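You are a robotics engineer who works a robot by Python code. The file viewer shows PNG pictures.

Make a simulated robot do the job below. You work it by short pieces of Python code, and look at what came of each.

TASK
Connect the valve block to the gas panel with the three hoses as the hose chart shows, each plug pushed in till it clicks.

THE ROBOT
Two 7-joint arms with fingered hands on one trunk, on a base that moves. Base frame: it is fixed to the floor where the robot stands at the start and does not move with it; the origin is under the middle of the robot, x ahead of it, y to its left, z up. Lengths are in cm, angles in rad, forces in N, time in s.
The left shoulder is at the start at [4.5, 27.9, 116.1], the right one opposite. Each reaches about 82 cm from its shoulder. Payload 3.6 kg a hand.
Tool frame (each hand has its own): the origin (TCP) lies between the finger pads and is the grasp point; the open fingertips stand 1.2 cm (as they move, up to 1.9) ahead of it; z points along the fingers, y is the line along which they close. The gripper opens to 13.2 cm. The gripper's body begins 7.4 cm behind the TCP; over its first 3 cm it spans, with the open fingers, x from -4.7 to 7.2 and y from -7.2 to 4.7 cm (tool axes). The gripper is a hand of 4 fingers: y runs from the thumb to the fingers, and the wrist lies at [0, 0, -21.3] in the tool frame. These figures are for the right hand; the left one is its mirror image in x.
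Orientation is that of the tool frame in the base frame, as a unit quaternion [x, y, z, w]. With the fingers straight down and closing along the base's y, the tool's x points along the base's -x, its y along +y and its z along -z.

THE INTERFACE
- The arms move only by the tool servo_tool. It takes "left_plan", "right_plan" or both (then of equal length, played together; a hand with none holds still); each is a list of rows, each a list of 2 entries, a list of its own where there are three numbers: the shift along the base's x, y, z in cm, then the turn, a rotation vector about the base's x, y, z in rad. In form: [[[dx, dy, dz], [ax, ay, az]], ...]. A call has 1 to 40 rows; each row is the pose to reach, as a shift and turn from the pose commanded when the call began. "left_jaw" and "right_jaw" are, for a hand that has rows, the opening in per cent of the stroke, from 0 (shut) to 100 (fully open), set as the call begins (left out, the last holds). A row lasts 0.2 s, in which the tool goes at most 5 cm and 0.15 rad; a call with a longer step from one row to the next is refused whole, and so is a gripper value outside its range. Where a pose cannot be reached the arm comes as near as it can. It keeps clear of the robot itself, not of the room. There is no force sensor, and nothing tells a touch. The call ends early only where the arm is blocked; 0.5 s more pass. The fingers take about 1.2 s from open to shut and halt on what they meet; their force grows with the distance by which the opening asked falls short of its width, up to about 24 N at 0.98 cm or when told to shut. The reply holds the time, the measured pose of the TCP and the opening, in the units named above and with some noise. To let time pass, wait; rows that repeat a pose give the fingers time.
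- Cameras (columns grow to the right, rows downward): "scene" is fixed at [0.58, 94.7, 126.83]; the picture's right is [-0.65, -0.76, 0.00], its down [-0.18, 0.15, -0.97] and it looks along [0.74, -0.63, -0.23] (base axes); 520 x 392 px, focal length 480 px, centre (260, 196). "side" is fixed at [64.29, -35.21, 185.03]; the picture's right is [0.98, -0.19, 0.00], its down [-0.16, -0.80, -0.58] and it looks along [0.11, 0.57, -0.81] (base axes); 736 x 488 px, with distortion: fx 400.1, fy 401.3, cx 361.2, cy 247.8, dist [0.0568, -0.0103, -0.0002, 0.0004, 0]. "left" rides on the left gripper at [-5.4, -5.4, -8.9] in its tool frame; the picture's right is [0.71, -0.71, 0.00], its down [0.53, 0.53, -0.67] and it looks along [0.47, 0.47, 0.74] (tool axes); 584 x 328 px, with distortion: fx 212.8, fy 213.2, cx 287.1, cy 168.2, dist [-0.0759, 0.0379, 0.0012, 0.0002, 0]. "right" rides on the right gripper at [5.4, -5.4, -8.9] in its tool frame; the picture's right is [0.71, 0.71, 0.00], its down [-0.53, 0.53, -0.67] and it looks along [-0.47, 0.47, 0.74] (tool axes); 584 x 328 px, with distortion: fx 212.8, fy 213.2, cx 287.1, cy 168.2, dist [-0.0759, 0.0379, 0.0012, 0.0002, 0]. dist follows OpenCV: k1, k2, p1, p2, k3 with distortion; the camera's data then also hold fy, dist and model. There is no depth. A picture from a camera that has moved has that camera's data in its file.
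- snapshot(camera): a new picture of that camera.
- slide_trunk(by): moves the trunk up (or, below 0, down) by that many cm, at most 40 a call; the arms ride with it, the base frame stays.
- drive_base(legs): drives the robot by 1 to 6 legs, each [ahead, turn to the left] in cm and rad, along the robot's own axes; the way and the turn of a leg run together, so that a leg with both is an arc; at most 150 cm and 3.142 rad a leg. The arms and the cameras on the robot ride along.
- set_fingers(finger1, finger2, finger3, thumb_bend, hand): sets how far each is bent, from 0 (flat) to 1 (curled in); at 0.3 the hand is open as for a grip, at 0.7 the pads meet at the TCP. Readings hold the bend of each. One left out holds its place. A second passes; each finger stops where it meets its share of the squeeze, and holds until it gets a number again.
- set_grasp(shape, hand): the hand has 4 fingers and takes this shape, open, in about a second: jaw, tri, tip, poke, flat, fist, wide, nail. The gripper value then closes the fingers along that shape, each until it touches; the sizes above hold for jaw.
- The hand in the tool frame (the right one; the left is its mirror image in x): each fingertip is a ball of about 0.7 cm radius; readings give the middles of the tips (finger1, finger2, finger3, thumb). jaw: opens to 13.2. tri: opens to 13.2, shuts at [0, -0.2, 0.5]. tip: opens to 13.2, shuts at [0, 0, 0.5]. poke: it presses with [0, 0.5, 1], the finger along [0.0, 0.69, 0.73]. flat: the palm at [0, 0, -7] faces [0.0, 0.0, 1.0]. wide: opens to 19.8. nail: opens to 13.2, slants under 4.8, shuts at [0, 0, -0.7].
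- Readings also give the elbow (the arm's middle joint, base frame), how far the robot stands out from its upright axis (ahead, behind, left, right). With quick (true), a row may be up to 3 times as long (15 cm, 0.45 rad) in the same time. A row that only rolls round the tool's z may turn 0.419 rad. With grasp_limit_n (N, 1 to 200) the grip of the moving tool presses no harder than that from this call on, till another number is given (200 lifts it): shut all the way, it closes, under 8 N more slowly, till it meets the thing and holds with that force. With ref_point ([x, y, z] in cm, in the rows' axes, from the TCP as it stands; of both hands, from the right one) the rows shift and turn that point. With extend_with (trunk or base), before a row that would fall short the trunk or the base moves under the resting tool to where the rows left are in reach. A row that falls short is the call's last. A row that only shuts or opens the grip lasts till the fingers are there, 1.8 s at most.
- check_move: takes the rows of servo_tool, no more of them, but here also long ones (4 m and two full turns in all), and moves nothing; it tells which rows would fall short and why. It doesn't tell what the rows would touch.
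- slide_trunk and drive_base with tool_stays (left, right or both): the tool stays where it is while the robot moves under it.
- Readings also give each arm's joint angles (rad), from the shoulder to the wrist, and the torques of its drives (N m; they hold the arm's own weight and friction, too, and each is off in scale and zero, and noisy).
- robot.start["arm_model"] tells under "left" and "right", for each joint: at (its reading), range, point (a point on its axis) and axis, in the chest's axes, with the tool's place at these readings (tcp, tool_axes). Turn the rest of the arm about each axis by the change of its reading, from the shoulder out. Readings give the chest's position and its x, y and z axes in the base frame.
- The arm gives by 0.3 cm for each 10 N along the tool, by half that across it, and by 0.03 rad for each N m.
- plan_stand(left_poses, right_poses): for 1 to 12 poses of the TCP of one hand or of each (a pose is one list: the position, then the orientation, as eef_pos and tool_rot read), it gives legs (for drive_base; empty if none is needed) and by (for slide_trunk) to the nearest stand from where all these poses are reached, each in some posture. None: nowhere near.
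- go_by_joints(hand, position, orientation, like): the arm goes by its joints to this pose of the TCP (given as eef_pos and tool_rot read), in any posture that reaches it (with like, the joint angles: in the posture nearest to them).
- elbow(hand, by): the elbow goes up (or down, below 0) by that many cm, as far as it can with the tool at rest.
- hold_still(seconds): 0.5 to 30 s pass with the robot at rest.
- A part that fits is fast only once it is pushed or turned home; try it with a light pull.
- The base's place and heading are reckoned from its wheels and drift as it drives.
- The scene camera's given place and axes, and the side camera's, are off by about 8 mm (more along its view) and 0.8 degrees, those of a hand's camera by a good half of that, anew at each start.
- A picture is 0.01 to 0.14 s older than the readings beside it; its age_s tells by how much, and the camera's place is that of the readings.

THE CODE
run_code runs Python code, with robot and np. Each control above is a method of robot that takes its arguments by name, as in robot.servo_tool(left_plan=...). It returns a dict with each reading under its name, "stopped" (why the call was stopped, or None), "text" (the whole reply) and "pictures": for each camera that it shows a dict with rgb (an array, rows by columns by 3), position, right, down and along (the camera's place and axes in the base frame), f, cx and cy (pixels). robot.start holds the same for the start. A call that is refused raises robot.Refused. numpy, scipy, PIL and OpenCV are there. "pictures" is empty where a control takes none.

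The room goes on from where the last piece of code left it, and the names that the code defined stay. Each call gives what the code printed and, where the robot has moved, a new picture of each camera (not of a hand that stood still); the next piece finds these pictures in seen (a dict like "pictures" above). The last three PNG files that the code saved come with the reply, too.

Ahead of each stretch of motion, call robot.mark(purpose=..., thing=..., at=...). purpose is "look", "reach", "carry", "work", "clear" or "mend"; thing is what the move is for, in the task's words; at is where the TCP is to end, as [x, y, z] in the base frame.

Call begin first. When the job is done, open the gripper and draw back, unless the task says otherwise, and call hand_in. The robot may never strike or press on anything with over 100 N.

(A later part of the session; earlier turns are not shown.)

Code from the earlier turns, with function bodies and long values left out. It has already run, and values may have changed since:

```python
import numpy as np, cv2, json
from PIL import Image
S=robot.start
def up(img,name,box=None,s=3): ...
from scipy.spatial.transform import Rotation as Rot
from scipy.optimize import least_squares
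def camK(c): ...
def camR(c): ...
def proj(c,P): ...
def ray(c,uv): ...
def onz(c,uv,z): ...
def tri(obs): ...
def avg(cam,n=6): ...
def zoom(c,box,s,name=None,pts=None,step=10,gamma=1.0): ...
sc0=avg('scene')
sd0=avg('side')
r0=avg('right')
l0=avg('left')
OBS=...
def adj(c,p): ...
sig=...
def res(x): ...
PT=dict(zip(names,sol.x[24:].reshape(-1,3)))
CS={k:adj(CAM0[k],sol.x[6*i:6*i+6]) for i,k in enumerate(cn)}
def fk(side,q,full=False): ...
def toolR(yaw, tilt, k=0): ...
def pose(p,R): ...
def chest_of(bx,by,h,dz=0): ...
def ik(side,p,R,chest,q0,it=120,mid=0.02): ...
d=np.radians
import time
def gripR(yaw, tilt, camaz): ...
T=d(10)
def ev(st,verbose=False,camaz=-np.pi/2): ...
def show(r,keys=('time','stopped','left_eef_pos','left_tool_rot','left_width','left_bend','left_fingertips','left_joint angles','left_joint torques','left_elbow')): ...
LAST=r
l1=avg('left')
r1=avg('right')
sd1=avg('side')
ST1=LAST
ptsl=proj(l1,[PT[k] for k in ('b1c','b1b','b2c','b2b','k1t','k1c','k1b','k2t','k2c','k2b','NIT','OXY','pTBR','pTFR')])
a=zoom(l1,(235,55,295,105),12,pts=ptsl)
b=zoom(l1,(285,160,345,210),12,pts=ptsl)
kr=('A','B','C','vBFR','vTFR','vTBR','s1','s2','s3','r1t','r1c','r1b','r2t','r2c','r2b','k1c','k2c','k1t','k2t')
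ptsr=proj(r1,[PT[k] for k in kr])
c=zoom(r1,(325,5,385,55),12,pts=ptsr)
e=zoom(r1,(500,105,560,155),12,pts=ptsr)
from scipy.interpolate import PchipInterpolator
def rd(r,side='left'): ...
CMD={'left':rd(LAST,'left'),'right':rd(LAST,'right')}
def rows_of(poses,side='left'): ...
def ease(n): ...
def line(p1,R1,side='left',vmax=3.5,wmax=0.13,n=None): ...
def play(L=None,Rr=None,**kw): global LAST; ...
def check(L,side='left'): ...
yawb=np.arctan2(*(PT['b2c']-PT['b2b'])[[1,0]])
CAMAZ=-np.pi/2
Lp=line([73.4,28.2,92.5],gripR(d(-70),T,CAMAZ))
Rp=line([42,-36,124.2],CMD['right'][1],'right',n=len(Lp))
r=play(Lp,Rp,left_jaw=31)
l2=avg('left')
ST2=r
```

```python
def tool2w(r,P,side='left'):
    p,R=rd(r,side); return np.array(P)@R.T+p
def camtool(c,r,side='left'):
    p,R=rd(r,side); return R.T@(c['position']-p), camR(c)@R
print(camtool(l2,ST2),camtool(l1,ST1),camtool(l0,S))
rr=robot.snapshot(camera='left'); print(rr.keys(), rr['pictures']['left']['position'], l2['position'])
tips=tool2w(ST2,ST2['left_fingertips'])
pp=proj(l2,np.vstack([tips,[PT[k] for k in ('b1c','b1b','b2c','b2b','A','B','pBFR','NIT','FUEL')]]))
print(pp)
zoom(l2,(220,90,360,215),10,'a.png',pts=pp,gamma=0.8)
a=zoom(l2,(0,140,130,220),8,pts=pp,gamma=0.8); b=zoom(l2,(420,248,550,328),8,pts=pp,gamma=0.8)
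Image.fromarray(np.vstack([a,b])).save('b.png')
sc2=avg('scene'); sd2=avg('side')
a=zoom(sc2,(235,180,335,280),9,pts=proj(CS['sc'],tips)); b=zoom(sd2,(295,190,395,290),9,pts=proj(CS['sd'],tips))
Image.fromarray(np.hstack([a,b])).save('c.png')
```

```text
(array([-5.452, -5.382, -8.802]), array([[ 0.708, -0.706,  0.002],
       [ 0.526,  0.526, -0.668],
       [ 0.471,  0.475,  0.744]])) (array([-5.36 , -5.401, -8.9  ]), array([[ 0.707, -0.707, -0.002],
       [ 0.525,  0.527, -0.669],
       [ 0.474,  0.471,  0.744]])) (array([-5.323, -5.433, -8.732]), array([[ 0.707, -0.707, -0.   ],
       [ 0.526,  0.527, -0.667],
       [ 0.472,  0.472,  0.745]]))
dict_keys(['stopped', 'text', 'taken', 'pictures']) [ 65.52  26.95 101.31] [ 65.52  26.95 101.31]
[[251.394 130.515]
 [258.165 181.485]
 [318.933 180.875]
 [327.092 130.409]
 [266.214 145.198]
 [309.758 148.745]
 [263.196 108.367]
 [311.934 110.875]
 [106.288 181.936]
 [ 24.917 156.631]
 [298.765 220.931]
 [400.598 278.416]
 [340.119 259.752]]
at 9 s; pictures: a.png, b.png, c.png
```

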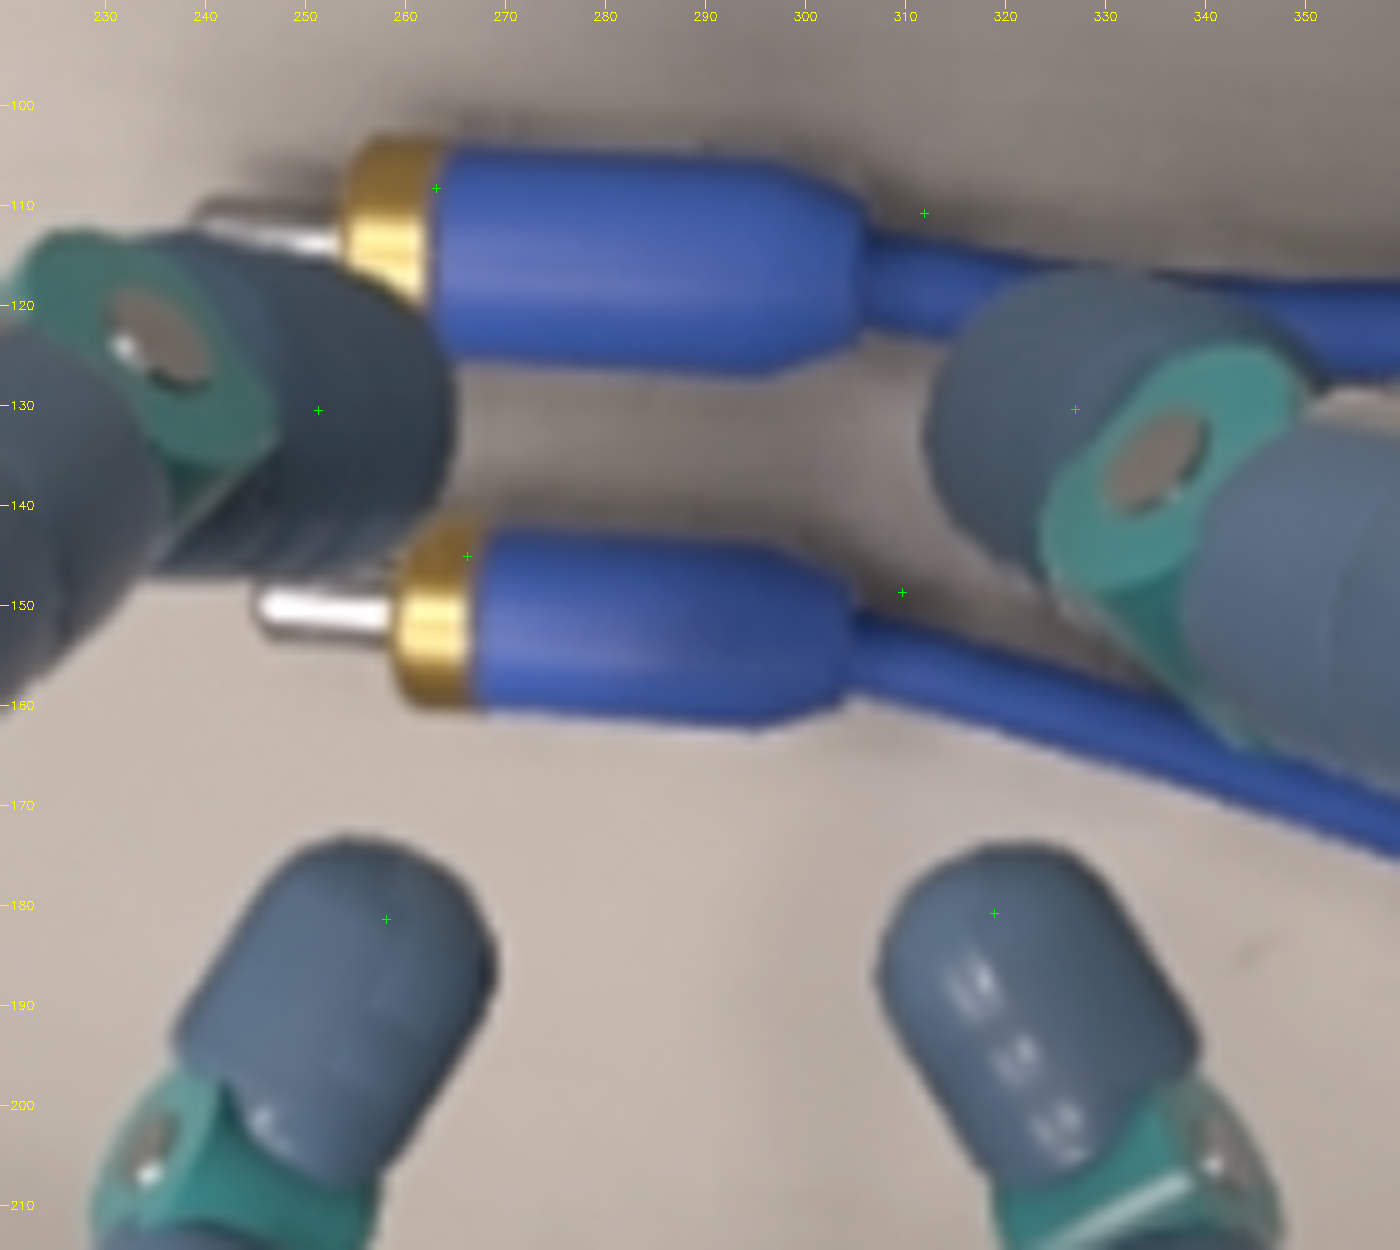

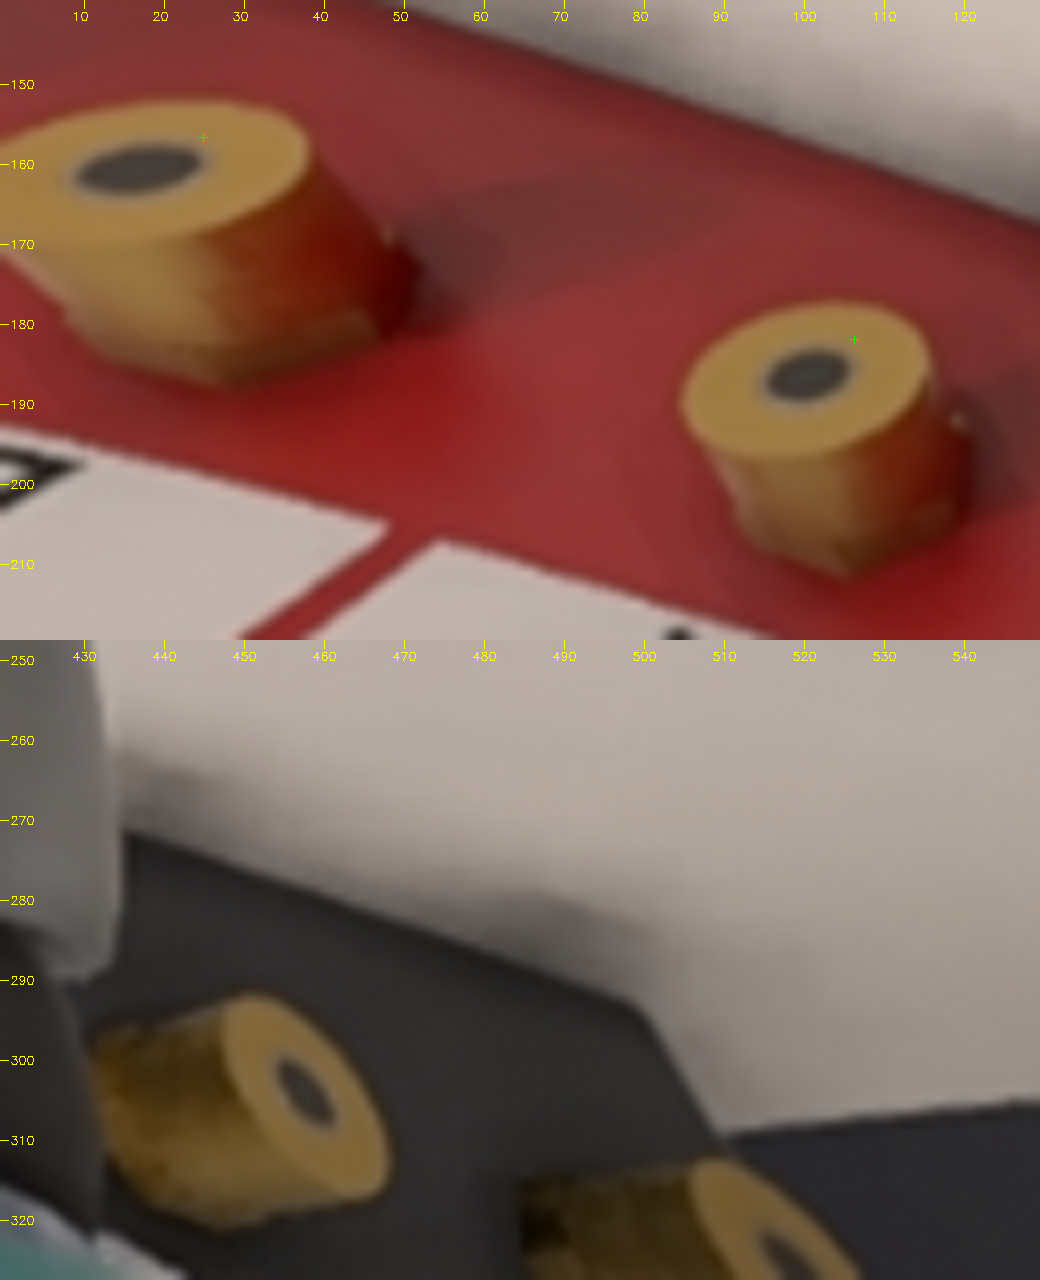

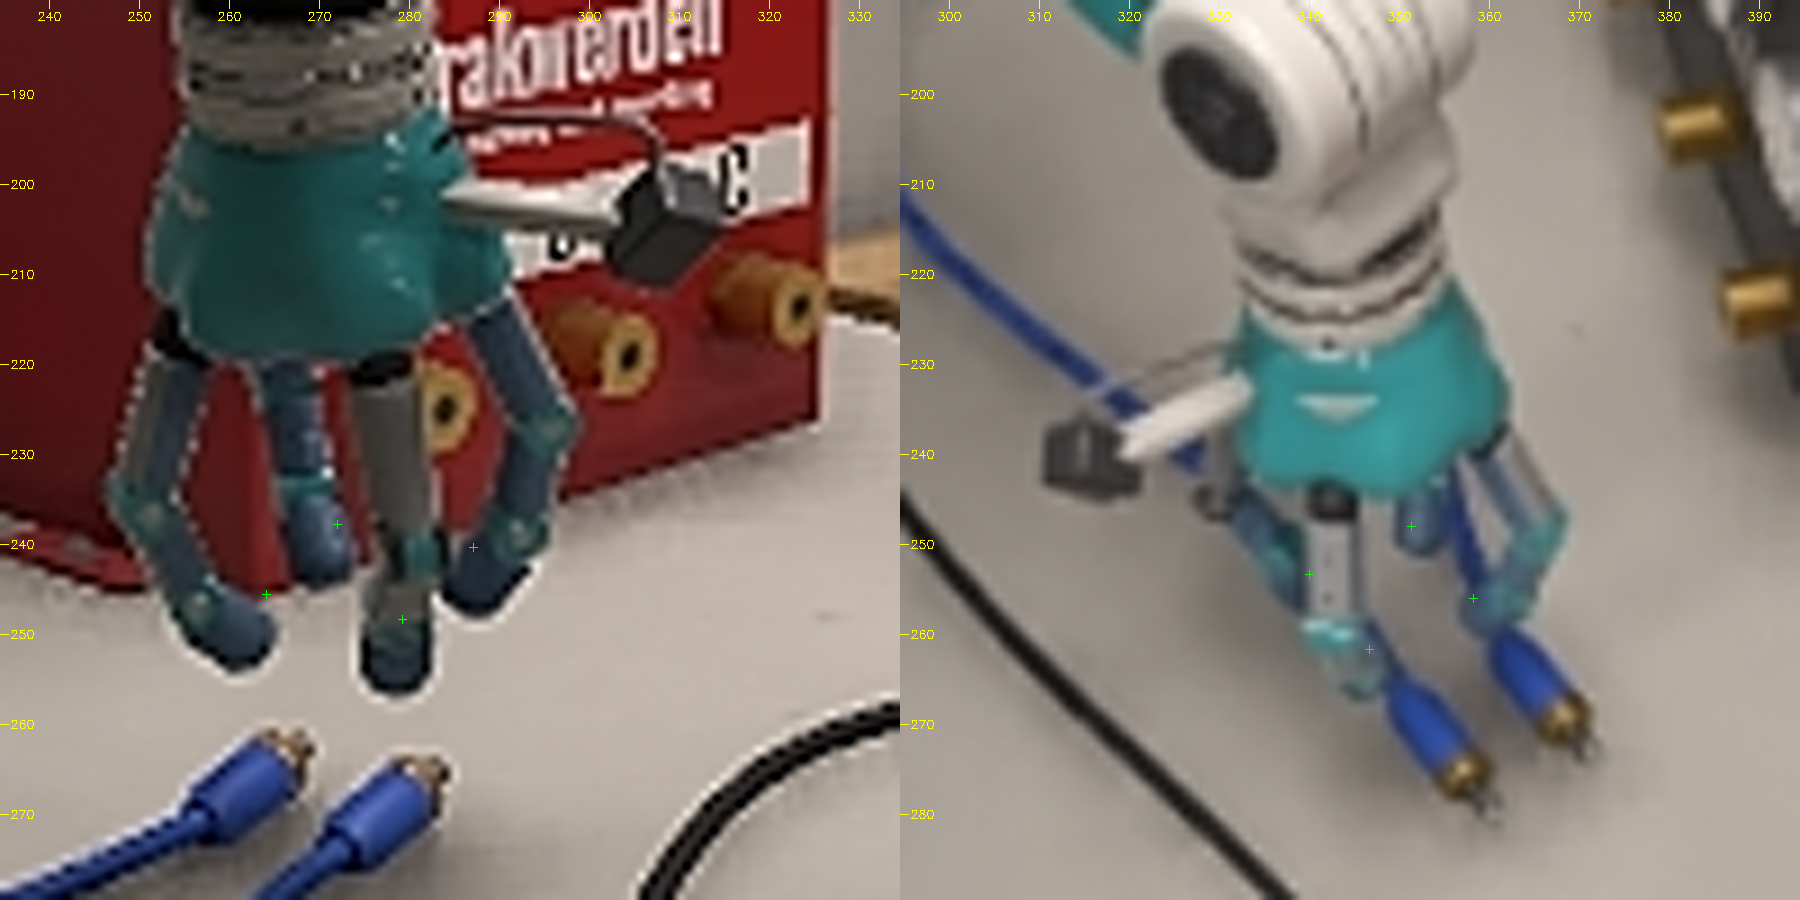

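```python
VIEWS={}  # name: dict(cam, kind, pre(before drive), obs{pt:(u,v,sig)}, known[(P,(u,v),sig,pre)])
def addview(name,cam,kind,pre=False,obs=None,known=None,s=0.5):
    VIEWS[name]=dict(cam={k:v for k,v in cam.items() if k!='rgb'},kind=kind,pre=pre,obs={k:(v[0],v[1],v[2] if len(v)>2 else s) for k,v in (obs or {}).items()},known=known or [])
def ob(k): return {n:OBS[n][k] for n in OBS if k in OBS[n]}
t0l=tool2w(S,S['left_fingertips']); t0r=tool2w(S,S['right_fingertips'],'right'); t1l=tool2w(ST1,ST1['left_fingertips'])
print(proj(CS['sd'],t0l),proj(CS['sd'],t0r),proj(CS['sc'],t0l),proj(CS['sd'],t1l))
addview('sc',sc0,'sc',True,ob('sc'),[(tips[0],(287.1,244.0),1,False),(tips[1],(270.5,241),1,False),(tips[2],(261.7,250.3),1,False),(tips[3],(278.5,252.9),1,False),(t0l[1],(338,205),1,True),(t0l[0],(333,188.5),1.2,True)])
addview('sd',sd0,'sd',True,ob('sd'),[(t0l[0],(254,205.8),.8,True),(t0l[2],(191.5,214),.8,True),(t0l[3],(222.7,233.8),.8,True),(t0r[2],(245.5,347.5),.8,True),(t0r[3],(198.5,399.5),.8,True),
   (t1l[0],(393.5,229),.8,False),(t1l[2],(326.2,219.3),.8,False),(t1l[3],(353,251.7),.8,False)])
addview('r0',r0,'r',True,ob('r')); addview('l0',l0,'l',True,ob('l'))
addview('l1',l1,'l',False,{'b1t':(251.2,64),'b1c':(251.6,74.8),'b1b':(252.4,95.5),'b2t':(272.2,64.7),'b2c':(272.2,75.6),'b2b':(271.8,96.3),'k1t':(304.6,195.7),'k1c':(305.5,192),'k1b':(307.8,180.8),'k2t':(317.3,196.7),'k2c':(318.5,192.8),'k2b':(321.3,181.8)})
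addview('r1',r1,'r',False,{'C':(287.4,172.4),'B':(313.5,179.5),'A':(337.6,186.4),'vBFR':(268.7,163),'vTFR':(263,218),'vTBR':(250.8,242),'s3':(275,251.6),'s2':(305.7,257.2),'s1':(334.3,262),'r2t':(372,13.8),'r2c':(361.8,19.7),'r2b':(341.7,31),'r1t':(377,35),'r1c':(367.7,40.7),'r1b':(348.3,50.9),'k2t':(548,125.7,1),'k2c':(541.8,125.2,1),'k2b':(521.5,124.3,1),'k1t':(533,138.2,1),'k1c':(527.3,137.9,1),'k1b':(509,136.3,1)})
def camtips(c,tp):
    # fingertips in the world by the picture's own nominal camera pose
    Rn=np.array([[.7071,-.7071,0],[.5257,.5257,-.6688],[.4729,.4729,.7435]]); R=camR(c).T@Rn
    p=c['position']-R@np.array([-5.4,-5.4,-8.87]); return np.array(tp)@R.T+p
tc=camtips(l2,[[-2.67,0,.53],[0,2.67,.53],[2.67,0,.53],[0,-2.67,.53]])
addview('l2',l2,'l',False,{'b2t':(238.3,112.5,1),'b2c':(260.5,114.3),'b2b':(306.5,117.2),'b1t':(244.7,150.3),'b1c':(264.5,151.2),'b1b':(304.5,154.8),'A':(100.4,186.5,.3),'B':(16.8,160.7,.4),'OXY':(457.6,304.1,.3)},
   [(tc[0],(251.2,131.8),1.2,False),(tc[1],(257.4,184.4),1.2,False),(tc[2],(318.9,184.9),1.2,False),(tc[3],(325.8,132),1.2,False)])
from scipy.sparse import lil_matrix
def drift(Dp,P):  # start frame -> present frame
    return (np.array(P)-[60,20,0])@Rot.from_euler('z',Dp[2]).as_matrix().T+[60+Dp[0],20+Dp[1],0]
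def driftcam(Dp,c):
    c=dict(c); Rz=Rot.from_euler('z',Dp[2]).as_matrix(); c['position']=drift(Dp,c['position'])
    for k in('right','down','along'): c[k]=Rz@np.array(c[k])
    return c
KINDS=['sc','sd','l','r']
HE={k:np.zeros(6) for k in KINDS}
def BA(verbose=True):
    global PT,HE,DR,VC
    vn=list(VIEWS); hv=[v for v in vn if VIEWS[v]['kind'] in 'lr']
    cnt={}
    for v in vn:
        for n in VIEWS[v]['obs']: cnt[n]=cnt.get(n,0)+1
    pn=[n for n in cnt if cnt[n]>=2]
    for n in pn:
        if n not in PT: PT[n]=tri([(VIEWS[v]['cam'],VIEWS[v]['obs'][n][:2]) for v in vn if n in VIEWS[v]['obs']])[0]
    o1=27;o2=o1+6*len(hv)
    def cams(x):
        cs={}
        for v in vn:
            V=VIEWS[v]; c=V['cam']
            if v in hv: i=hv.index(v); c=adj(c,x[o1+6*i:o1+6*i+6])
            c=adj(c,x[6*KINDS.index(V['kind']):6*KINDS.index(V['kind'])+6])
            if V['pre']: c=driftcam(x[24:27],c)
            cs[v]=c
        return cs
    def res(x,split=False):
        cs=cams(x); P=dict(zip(pn,x[o2:].reshape(-1,3))); r=[];info={}
        for i,k in enumerate(KINDS): r+=list(x[6*i:6*i+6]/np.array(sig[k]))
        r+=list(x[24:27]/[1,1,.015])
        r+=list((x[o1:o2].reshape(-1,6)/[.05,.05,.05,.002,.002,.002]).ravel())
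        for v in vn:
            V=VIEWS[v]; ks=[n for n in V['obs'] if n in P]
            X=[P[n] for n in ks]+[drift(x[24:27],k[0]) if k[3] else k[0] for k in V['known']]
            U=np.array([V['obs'][n] for n in ks]+[(*k[1],k[2]) for k in V['known']])
            e=proj(cs[v],X)-U[:,:2]; info[v]=(ks,e)
            r+=list((e/U[:,2:]).ravel())
        for grp,s in ((['AIR','OXY','NIT','FUEL','A','B','C'],.03),(['pTFL','pTBL','pTFR','pTBR'],.12),(['vTFL','vTBL','vTFR','vTBR'],.12),(['k1c','k2c','r1c','r2c','b1c','b2c'],.08),(['pBFR','vBFR','vBFL','tFR'],.12)):
            z=np.array([P[g][2] for g in grp]); r+=list((z-z.mean())/s)
        for g in (('AIR','OXY','NIT'),('OXY','NIT','FUEL'),('A','B','C')): r+=list((P[g[0]]+P[g[2]]-2*P[g[1]])/0.02)
        return info if split else np.array(r)
    x0=np.r_[np.concatenate([HE[k] for k in KINDS]),np.zeros(3+6*len(hv)),np.concatenate([PT[n] for n in pn])]
    sol=least_squares(res,x0,loss='soft_l1',f_scale=2,max_nfev=12,x_scale='jac')
    x=sol.x; HE={k:x[6*i:6*i+6] for i,k in enumerate(KINDS)}; DR=x[24:27]; VC=cams(x)
    PT.update(dict(zip(pn,x[o2:].reshape(-1,3))))
    cov=np.linalg.inv(sol.jac.T@sol.jac); sd=np.sqrt(np.diag(cov))
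    print('cost',sol.cost,'drift',DR); print(x[:24].reshape(4,6)); print('sd l',sd[12:18])
    if verbose:
        for v,(ks,e) in res(x,True).items(): print(v,'rms %.2f'%np.sqrt((e**2).mean()),[(ks[i] if i<len(ks) else i-len(ks),np.round(e[i],1).tolist()) for i in range(len(e)) if np.abs(e[i]).max()>0.9])
    return dict(zip(pn,sd[o2:].reshape(-1,3)))
SD=BA()
for n in ('AIR','OXY','NIT','FUEL','A','B','C','b1t','b1c','b1b','b2t','b2c','b2b','k1c','r1c','pBFR','vBFR','vBFL','tFR'): print(n,PT[n],SD[n])
```

```text
[[253.886 205.167]
 [223.188 188.202]
 [192.063 213.61 ]
 [222.856 232.861]] [[156.877 362.468]
 [201.835 317.536]
 [242.485 346.156]
 [198.099 397.463]] [[334.549 185.716]
 [340.508 201.162]
 [413.642 202.196]
 [399.459 186.62 ]] [[393.058 226.983]
 [364.845 197.655]
 [326.009 217.515]
 [352.246 249.663]]
cost 128.9587399470606 drift [-0.025 -0.022 -0.   ]
[[ 0.121  0.158 -0.433  0.002 -0.001 -0.001]
 [-0.027  0.046  0.478  0.001  0.     0.002]
 [-0.06  -0.129  0.15  -0.004 -0.001  0.005]
 [ 0.021 -0.016  0.038  0.001  0.001  0.002]]
sd l [0.081 0.124 0.119 0.003 0.003 0.003]
sc rms 0.97 [(0, [-0.1, -3.0]), (1, [1.4, -2.5]), (2, [2.3, -4.1]), (3, [0.6, -3.8]), (4, [2.7, -2.5]), (5, [1.7, -1.7])]
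sd rms 0.52 [(3, [-2.8, -0.9]), (4, [-0.1, -1.6]), (5, [-0.5, -1.7]), (6, [-0.1, -1.4]), (7, [-0.7, -1.7])]
r0 rms 0.34 []
l0 rms 0.47 []
l1 rms 0.56 [('b1b', [-0.1, -1.6]), ('b2b', [-0.3, -1.7])]
r1 rms 0.44 [('k2t', [-1.3, 0.1]), ('k2c', [-1.6, 0.2]), ('k2b', [1.1, -0.4]), ('k1t', [-1.0, 0.2])]
l2 rms 1.63 [('b2b', [0.9, -0.1]), ('b1b', [1.1, -0.0]), (0, [-3.0, 3.1]), (1, [-2.5, 2.8]), (2, [-3.0, 2.6]), (3, [-2.6, 3.4])]
AIR [85.501 63.229 89.543] [0.17  0.166 0.131]
OXY [85.878 55.166 89.541] [0.136 0.137 0.13 ]
NIT [86.251 47.104 89.54 ] [0.124 0.124 0.13 ]
FUEL [86.624 39.043 89.542] [0.139 0.13  0.131]
A [87.763 11.97  89.577] [0.119 0.102 0.131]
B [88.148  3.978 89.561] [0.118 0.113 0.13 ]
C [88.532 -4.016 89.547] [0.146 0.14  0.132]
b1t [79.    24.814 85.753] [0.119 0.073 0.173]
b1c [78.433 26.59  85.438] [0.095 0.069 0.13 ]
b1b [77.095 30.238 85.312] [0.103 0.089 0.153]
b2t [75.48  23.369 85.584] [0.105 0.084 0.195]
b2c [74.871 25.189 85.468] [0.088 0.064 0.13 ]
b2b [73.503 28.814 85.357] [0.094 0.076 0.162]
k1c [53.935 52.084 85.441] [0.149 0.149 0.136]
r1c [52.791 -2.387 85.462] [0.126 0.138 0.136]
pBFR [89.756 34.367 84.281] [0.16  0.143 0.168]
vBFR [91.834 -8.833 84.248] [0.182 0.156 0.182]
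vBFL [90.497 16.906 84.211] [0.165 0.152 0.175]
tFR [107.18  -19.461  84.146] [0.262 0.204 0.2  ]
at 9 s; pictures: none, as the robot has not moved
```

```python
class Sol: pass
def gn(res,x0,n=6,c=2.5,eps=1e-5):
    x=np.array(x0,float)
    for it in range(n):
        r=res(x); J=np.empty((len(r),len(x)))
        for i in range(len(x)):
            y=x.copy(); y[i]+=eps; J[:,i]=(res(y)-r)/eps
        w=np.ones(len(r)) if it<1 else np.minimum(1,c/np.maximum(np.abs(r),1e-9))**.5
        dx=np.linalg.lstsq(J*w[:,None],-r*w,rcond=None)[0]; x+=dx
        if it>1 and np.abs(dx).max()<2e-3: break
    s=Sol(); s.x=x; s.jac=J*w[:,None]; s.cost=.5*(res(x)**2).sum(); return s
_ls=least_squares
least_squares=lambda f,x0,**k: gn(f,x0)
t0=time.time(); SD=BA(); print(time.time()-t0)
for n in ('AIR','OXY','NIT','FUEL','A','B','C','b1t','b1c','b1b','b2t','b2c','b2b','k1c','r1c','pBFR','vBFR','vBFL','tFR'): print(n,PT[n],SD[n])
```

```text
cost 54.10839466234149 drift [0.161 0.035 0.   ]
[[ 0.455  0.043  0.438 -0.002 -0.002 -0.007]
 [-0.483 -0.22   0.766  0.003 -0.002  0.002]
 [-0.065 -0.165 -0.266 -0.     0.002  0.004]
 [ 0.349  0.008 -0.141  0.006  0.007  0.002]]
sd l [0.066 0.079 0.091 0.003 0.003 0.003]
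sc rms 0.35 [(0, [-1.0, -0.1]), (2, [1.2, -1.0])]
sd rms 0.33 [(3, [-1.8, 0.3]), (4, [0.9, 0.0])]
r0 rms 0.32 []
l0 rms 0.44 []
l1 rms 0.33 []
r1 rms 0.37 [('k2c', [-1.2, 0.3]), ('k2b', [1.4, -0.4])]
l2 rms 0.71 [(0, [1.2, 1.0]), (1, [1.2, -1.2]), (2, [-1.3, -1.5]), (3, [-1.2, 1.1])]
2.0623531341552734
AIR [85.307 62.588 90.362] [0.145 0.128 0.086]
OXY [85.71  54.603 90.361] [0.114 0.103 0.084]
NIT [86.112 46.617 90.362] [0.105 0.094 0.084]
FUEL [86.513 38.633 90.363] [0.122 0.107 0.086]
A [87.542 11.82  90.365] [0.101 0.083 0.085]
B [87.921  3.873 90.366] [0.098 0.092 0.083]
C [88.302 -4.072 90.368] [0.125 0.118 0.086]
b1t [79.135 24.629 86.111] [0.1   0.056 0.134]
b1c [78.399 26.404 86.051] [0.078 0.053 0.094]
b1b [77.029 30.032 85.994] [0.08  0.055 0.109]
b2t [75.538 23.197 85.953] [0.093 0.073 0.172]
b2c [74.825 25.033 86.064] [0.069 0.049 0.095]
b2b [73.433 28.645 86.017] [0.07  0.048 0.111]
k1c [54.149 51.653 86.051] [0.125 0.125 0.101]
r1c [52.89  -2.299 86.04 ] [0.104 0.121 0.104]
pBFR [89.585 34.013 85.112] [0.144 0.123 0.129]
vBFR [91.596 -8.795 85.068] [0.161 0.136 0.145]
vBFL [90.301 16.708 85.03 ] [0.15  0.139 0.139]
tFR [106.796 -19.361  85.024] [0.232 0.172 0.162]
at 9 s; pictures: none, as the robot has not moved
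```

```python
RN=np.array([[.7071,-.7071,0],[.5257,.5257,-.6688],[.4729,.4729,.7435]])
def campose(c):
    R=camR(c).T@RN; u,s,vt=np.linalg.svd(R); R=u@vt
    return c['position']-R@np.array([-5.4,-5.4,-8.87]),R
for c,r in ((l0,S),(l1,ST1),(l2,ST2)): print(campose(c)[0],r['left_eef_pos'])
print(CMD['left'][0])
T=d(6)
def dirv(yaw): return np.array([np.cos(yaw),np.sin(yaw),0.])
def grasp_pose(cc,yaw,camaz=CAMAZ,sc=2.55,zc=86.08):
    R=gripR(yaw,T,camaz); c=np.array(cc)-dirv(yaw)*(sc-0.35); c[2]=zc
    return c-R[:,2]*0.53,R
OFF=np.array([-0.12,0.03,0.08])
pg,Rg=grasp_pose(PT['b2c'],d(-69.1)); print(pg)
r=play(line(pg+[0,0,2.2]-OFF,Rg,vmax=1.5))
l3=avg('left'); ST3=r; print(campose(l3)[0]-CMD['left'][0])
def hc(c): return adj(c,HE['l'])
pp=proj(hc(l3),[PT[k] for k in ('b1t','b1c','b1b','b2t','b2c','b2b','A','B','OXY')]); print(pp)
zoom(l3,(210,100,360,220),10,'a.png',pts=pp,gamma=0.8)
```

```text
[ 43.512  35.314 109.917] [43.58, 35.36, 110.07]
[ 74.302  18.742 118.048] [74.36, 18.74, 118.02]
[73.215 28.151 92.573] [73.21, 28.25, 92.63]
[73.4 28.2 92.5]
[74.02  27.14  86.607]
t 10.7 pos [73.93 27.15 88.86] err [-0.21   0.04   0.133] rot err [-0.001  0.002  0.005] w 4.19
 q [0.611, 1.391, -0.908, 1.834, -1.733, 1.18, -2.618] elbow [54.89, 50.08, 118.97] tips [[-2.67, 0.02, 0.51], [-0.03, 2.66, 0.55], [2.62, -0.07, 0.55], [0.06, -2.71, 0.52]]
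[-0.117 -0.047  0.184]
[[240.681 176.449]
 [264.406 177.365]
 [313.576 180.935]
 [232.815 134.137]
 [260.657 136.617]
 [318.558 139.886]
 [ 58.209 226.111]
 [-93.633 202.871]
 [477.099 329.574]]
at 11 s; pictures: scene, left, side, a.png
```

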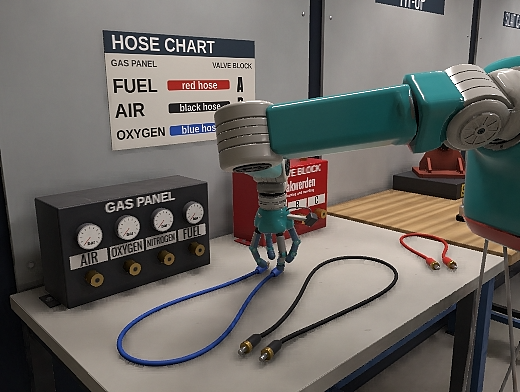

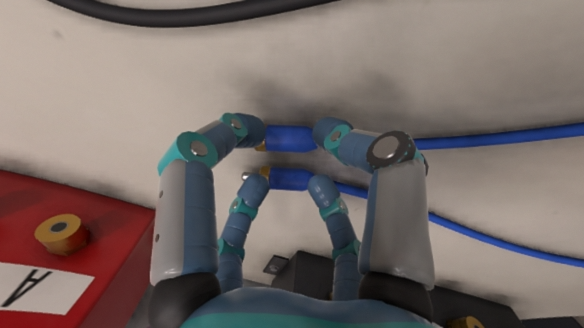

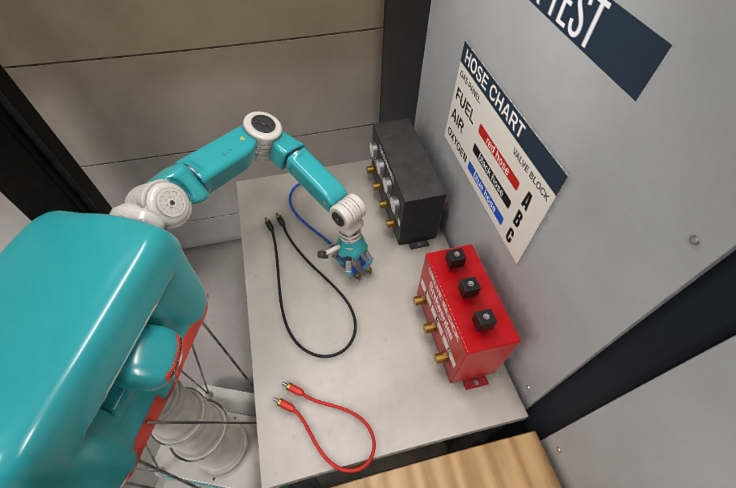

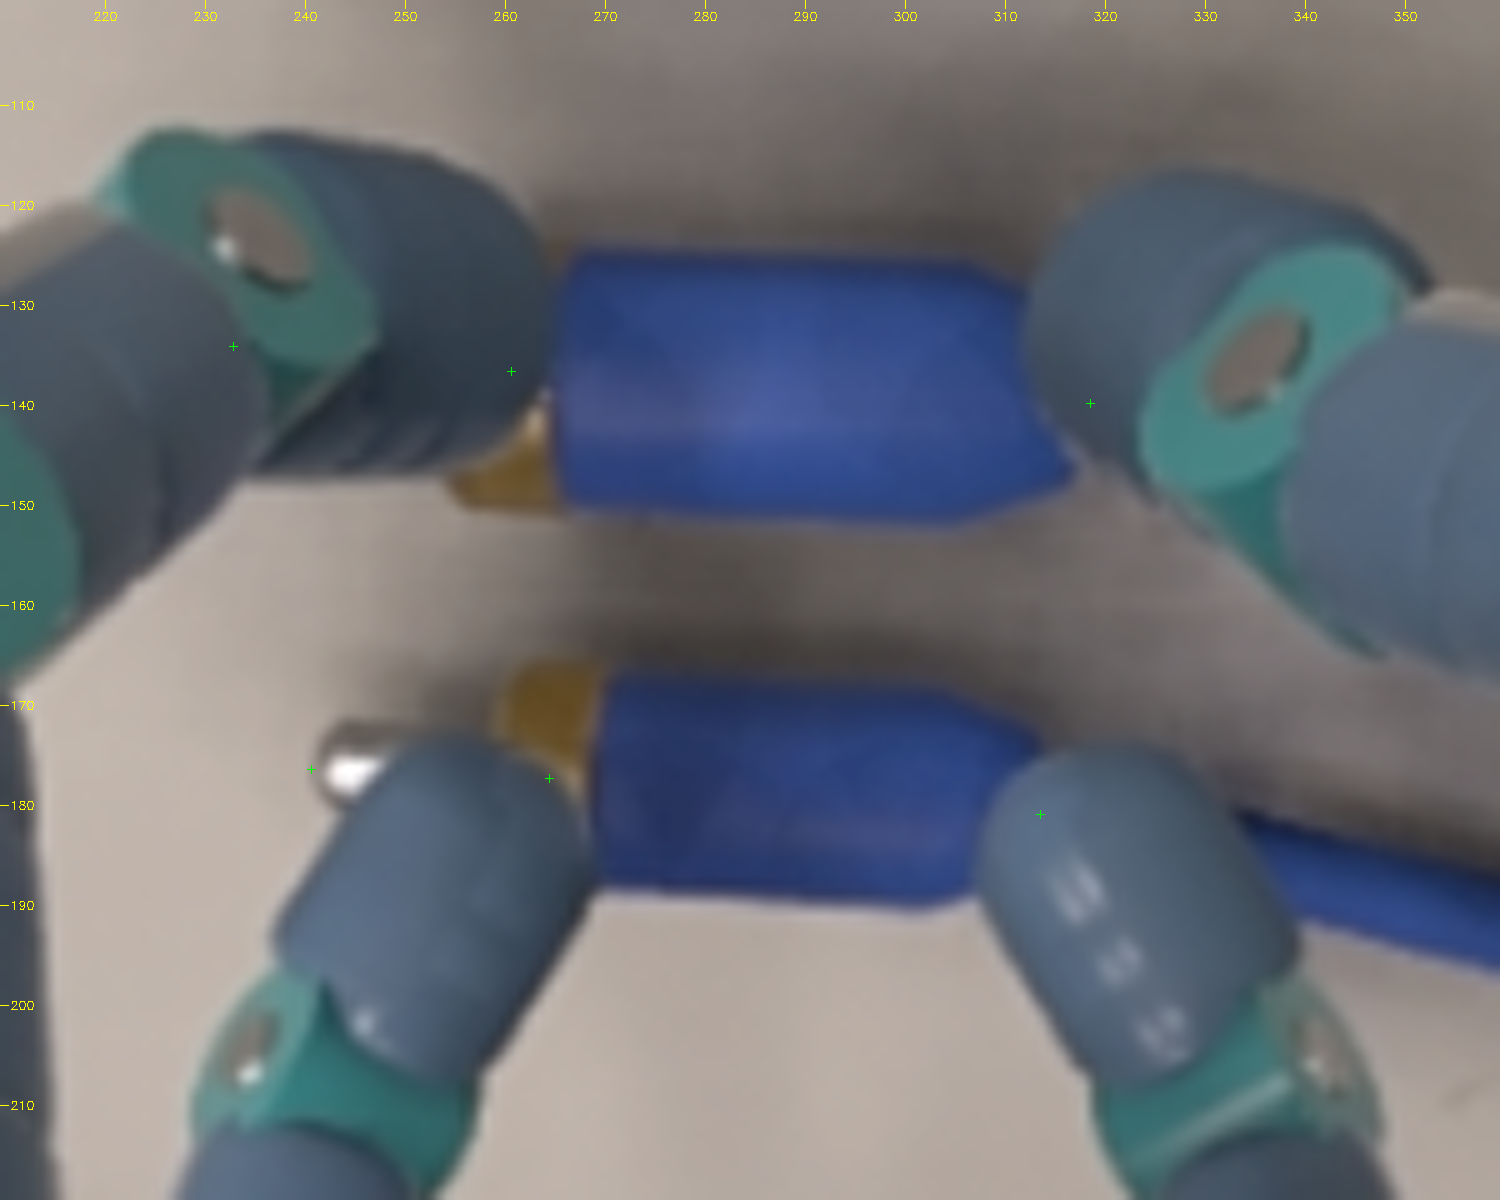

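```python
OFF=np.array([-0.16,0.0,0.14])
r=play(line(pg-OFF,Rg,vmax=0.8))
l4=avg('left'); ST4=r; print(campose(l4)[0]-pg)
pp=proj(hc(l4),[PT[k] for k in ('b1t','b1c','b1b','b2t','b2c','b2b','A','B','OXY')]); print(pp)
zoom(l4,(200,100,360,230),9,'a.png',pts=pp,gamma=0.8)
print(r['left_joint torques'],ST3['left_joint torques'])
```

```text
t 11.8 pos [74.11 27.13 86.55] err [-0.07  -0.01   0.083] rot err [-0.001  0.002  0.005] w 4.19
 q [0.59, 1.353, -0.929, 1.794, -1.77, 1.147, -2.628] elbow [55.09, 49.59, 117.8] tips [[-2.67, 0.02, 0.51], [-0.03, 2.66, 0.55], [2.62, -0.07, 0.55], [0.06, -2.71, 0.52]]
[ 0.117 -0.095 -0.133]
[[ 232.253  199.324]
 [ 258.783  200.633]
 [ 314.061  205.006]
 [ 221.422  155.076]
 [ 253.174  158.395]
 [ 319.951  162.603]
 [  22.32   256.101]
 [-206.048  241.655]
 [ 496.832  363.538]]
[8.87, 7.85, 4.54, 2.3, -0.07, -0.22, 0.16] [8.72, 8.73, 4.74, 2.32, 0.0, -0.23, 0.21]
at 12 s; pictures: scene, left, side, a.png
```

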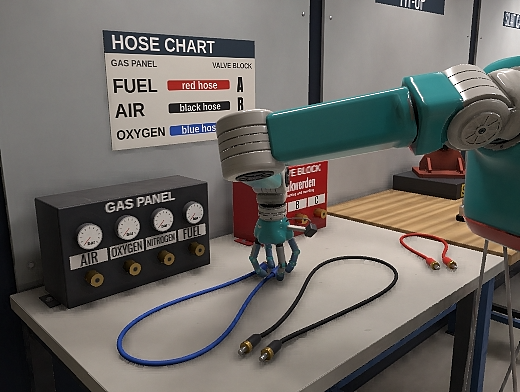

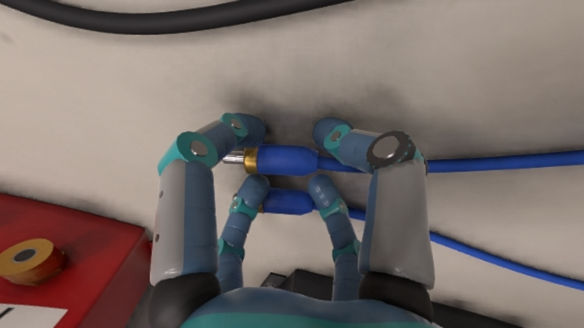

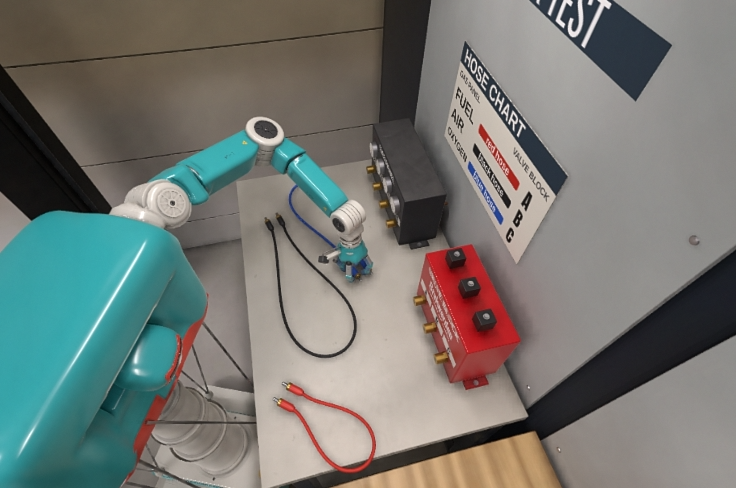

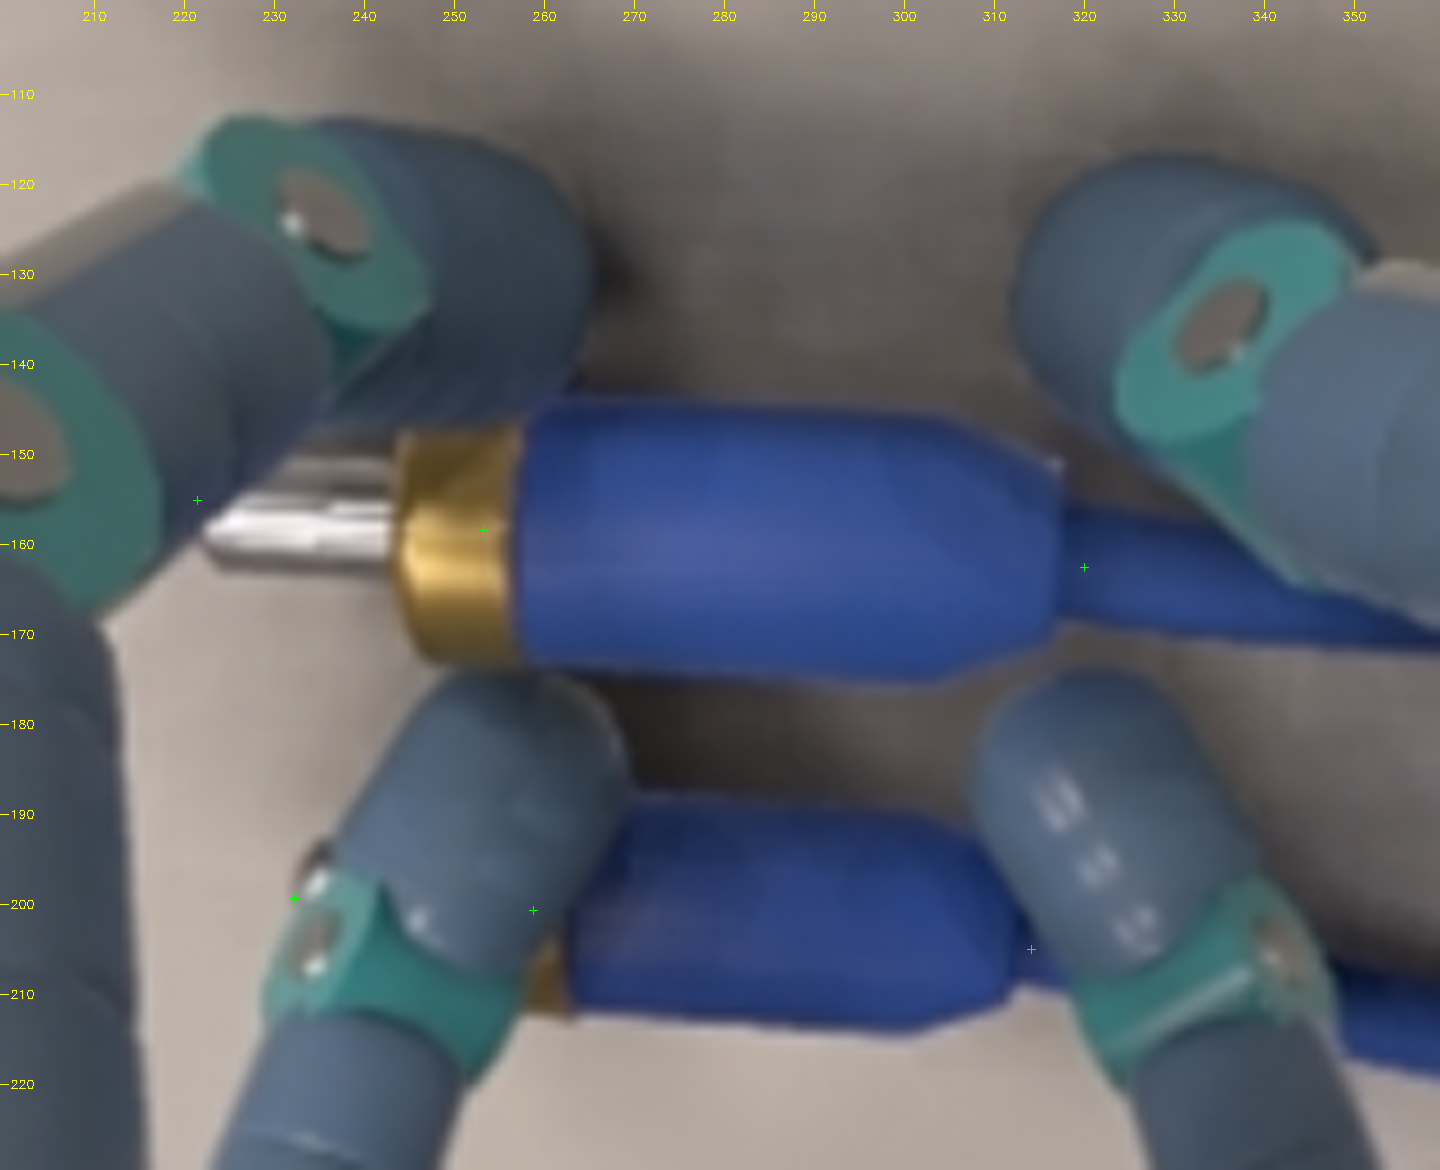

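```python
r=play([CMD['left']],left_jaw=0)
print(r['left_bend'])
l5=avg('left'); ST5=r
zoom(l5,(200,100,360,230),9,'a.png',gamma=0.8)
```

```text
t 13.1 pos [74.13 26.96 86.58] err [-0.05  -0.18   0.113] rot err [-0.001  0.002  0.004] w 2.33
 q [0.59, 1.353, -0.927, 1.796, -1.77, 1.147, -2.628] elbow [55.09, 49.59, 117.8] tips [[-1.79, 0.01, 0.38], [-0.02, 1.69, 0.37], [1.63, 0.06, 0.49], [0.08, -1.6, 0.29]]
[0.64, 0.64, 0.65, 0.63]
at 13 s; pictures: scene, left, side, a.png
```

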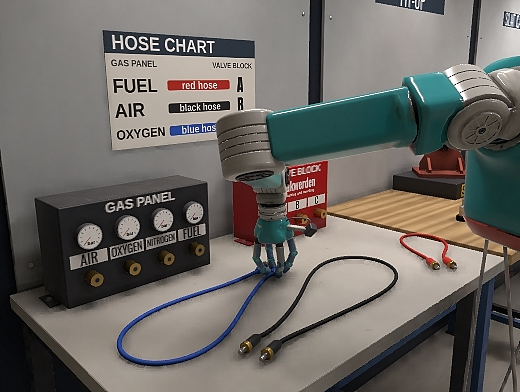

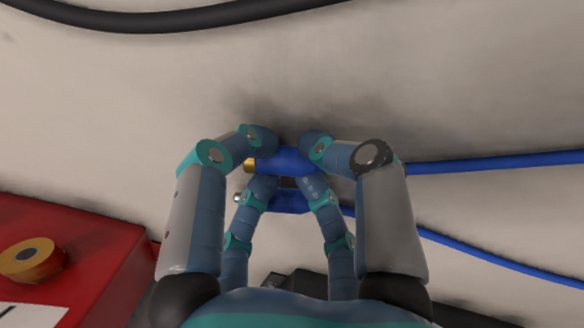

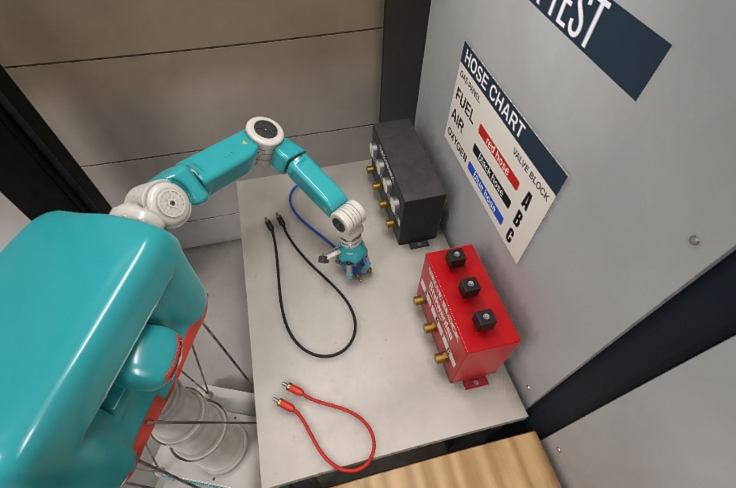

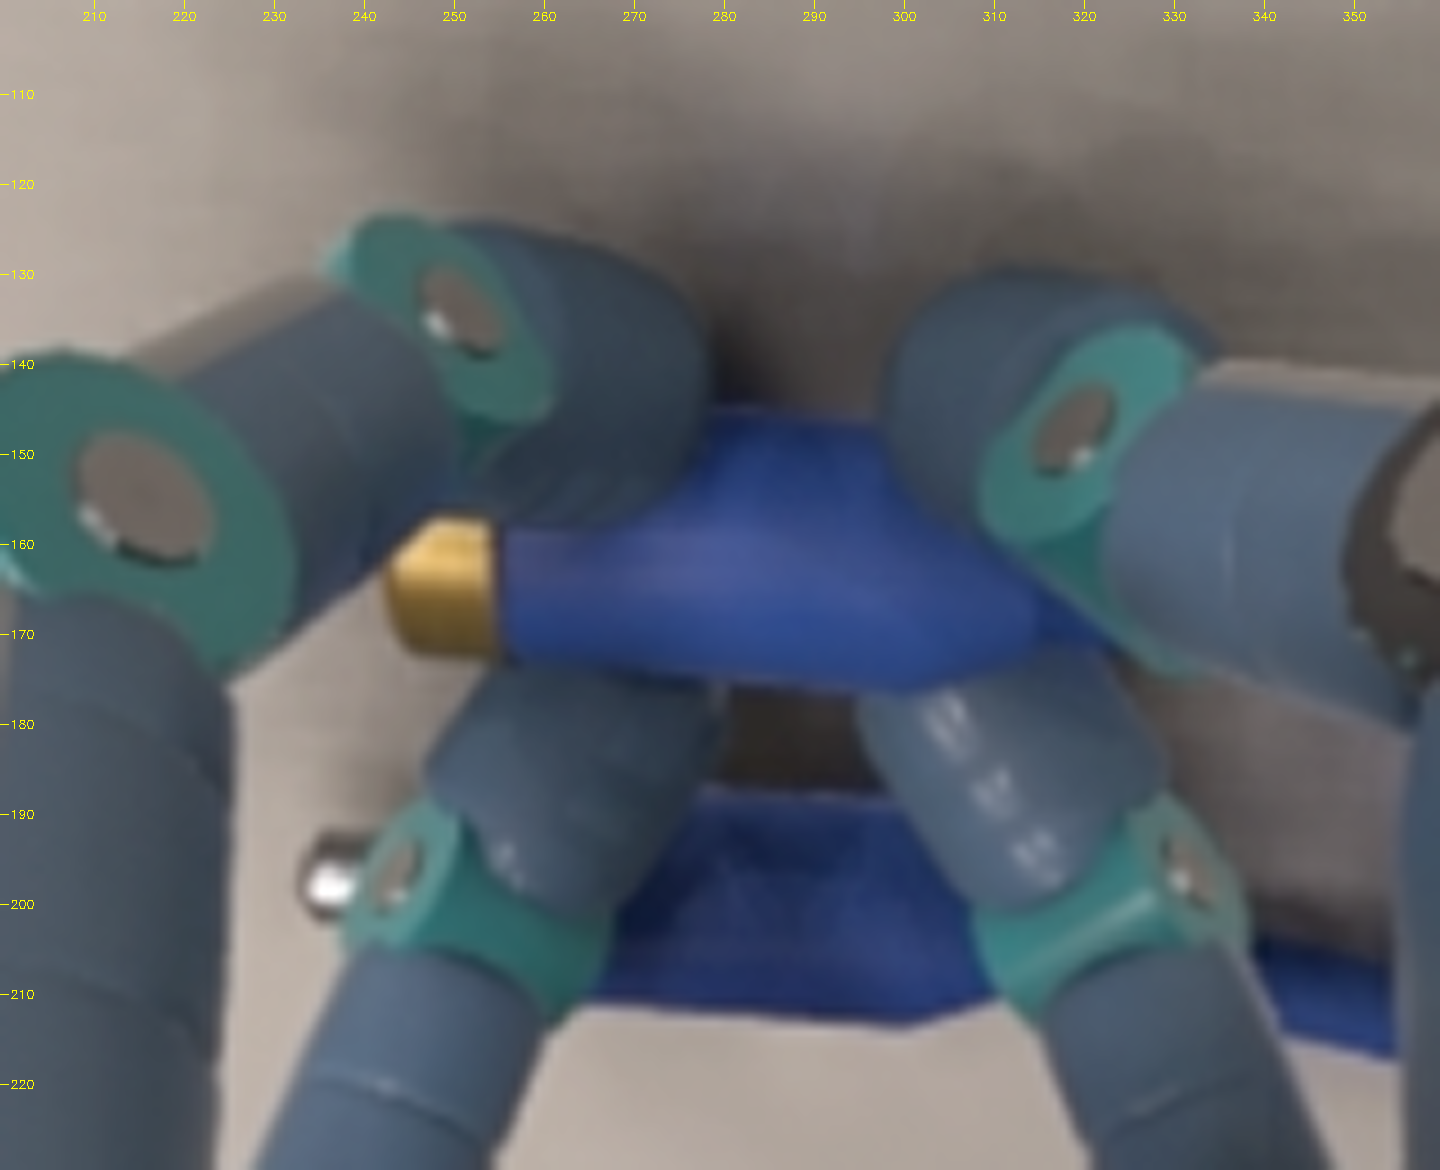

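```python
from scipy.interpolate import CubicSpline
def path(wps,yaw0,camaz0=None,vmax=3.2,wmax=0.125,tilt=None):
    # wps: list of (position, plug yaw); starts at the commanded pose; hand roll given by yaw (+camaz)
    camaz=CAMAZ if camaz0 is None else camaz0
    p0,R0=CMD['left']
    X=np.array([np.r_[p0,yaw0]]+[np.r_[np.array(p,float),y] for p,y in wps])
    seg=np.maximum(np.linalg.norm(np.diff(X[:,:3],axis=0),axis=1)/vmax,np.abs(np.diff(X[:,3]))/wmax)
    u=np.r_[0,np.cumsum(seg)]; f=PchipInterpolator(u,X)
    uu=np.linspace(0,u[-1],600); Y=f(uu)
    c=np.r_[0,np.cumsum(np.maximum(np.linalg.norm(np.diff(Y[:,:3],axis=0),axis=1)/vmax,np.abs(np.diff(Y[:,3]))/wmax))]
    n=int(np.ceil(c[-1]))+3
    v=np.ones(n); k=min(3,n//2)
    for i in range(k): v[i]=v[-1-i]=(i+1)/(k+1)
    s=np.cumsum(v)/v.sum()
    Z=f(np.interp(s*c[-1],c,uu))
    dR=gripR(yaw0,T,camaz).T@R0   # residual, faded out
    rv=Rot.from_matrix(dR).as_rotvec()
    return [(z[:3],gripR(z[3],T,camaz)@Rot.from_rotvec(rv*(1-si)).as_matrix()) for z,si in zip(Z,s)]
YS=d(2.82); AX=dirv(YS)
pC=PT['C']-AX*8.6+[0,0,0.55]; print(pC)
p0=CMD['left'][0]
Lp=path([(p0+[0,-0.3,3.2],d(-69.1)),([75.0,18,92],d(-58)),([76.0,4,92],d(-25)),(pC-OFF,YS)],d(-69.1))
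print(len(Lp)); check(Lp+[(pC+AX*6.5,Lp[-1][1])])
```

```text
[79.712 -4.496 90.918]
16
every row is in reach
left fingertips at the last pose, as now bent (base frame): [[87.4, -5.3, 90.8], [87.3, -2.9, 90.8], [85.0, -3.2, 90.5], [85.1, -5.4, 90.5]]
at 13 s; pictures: scene, side
```

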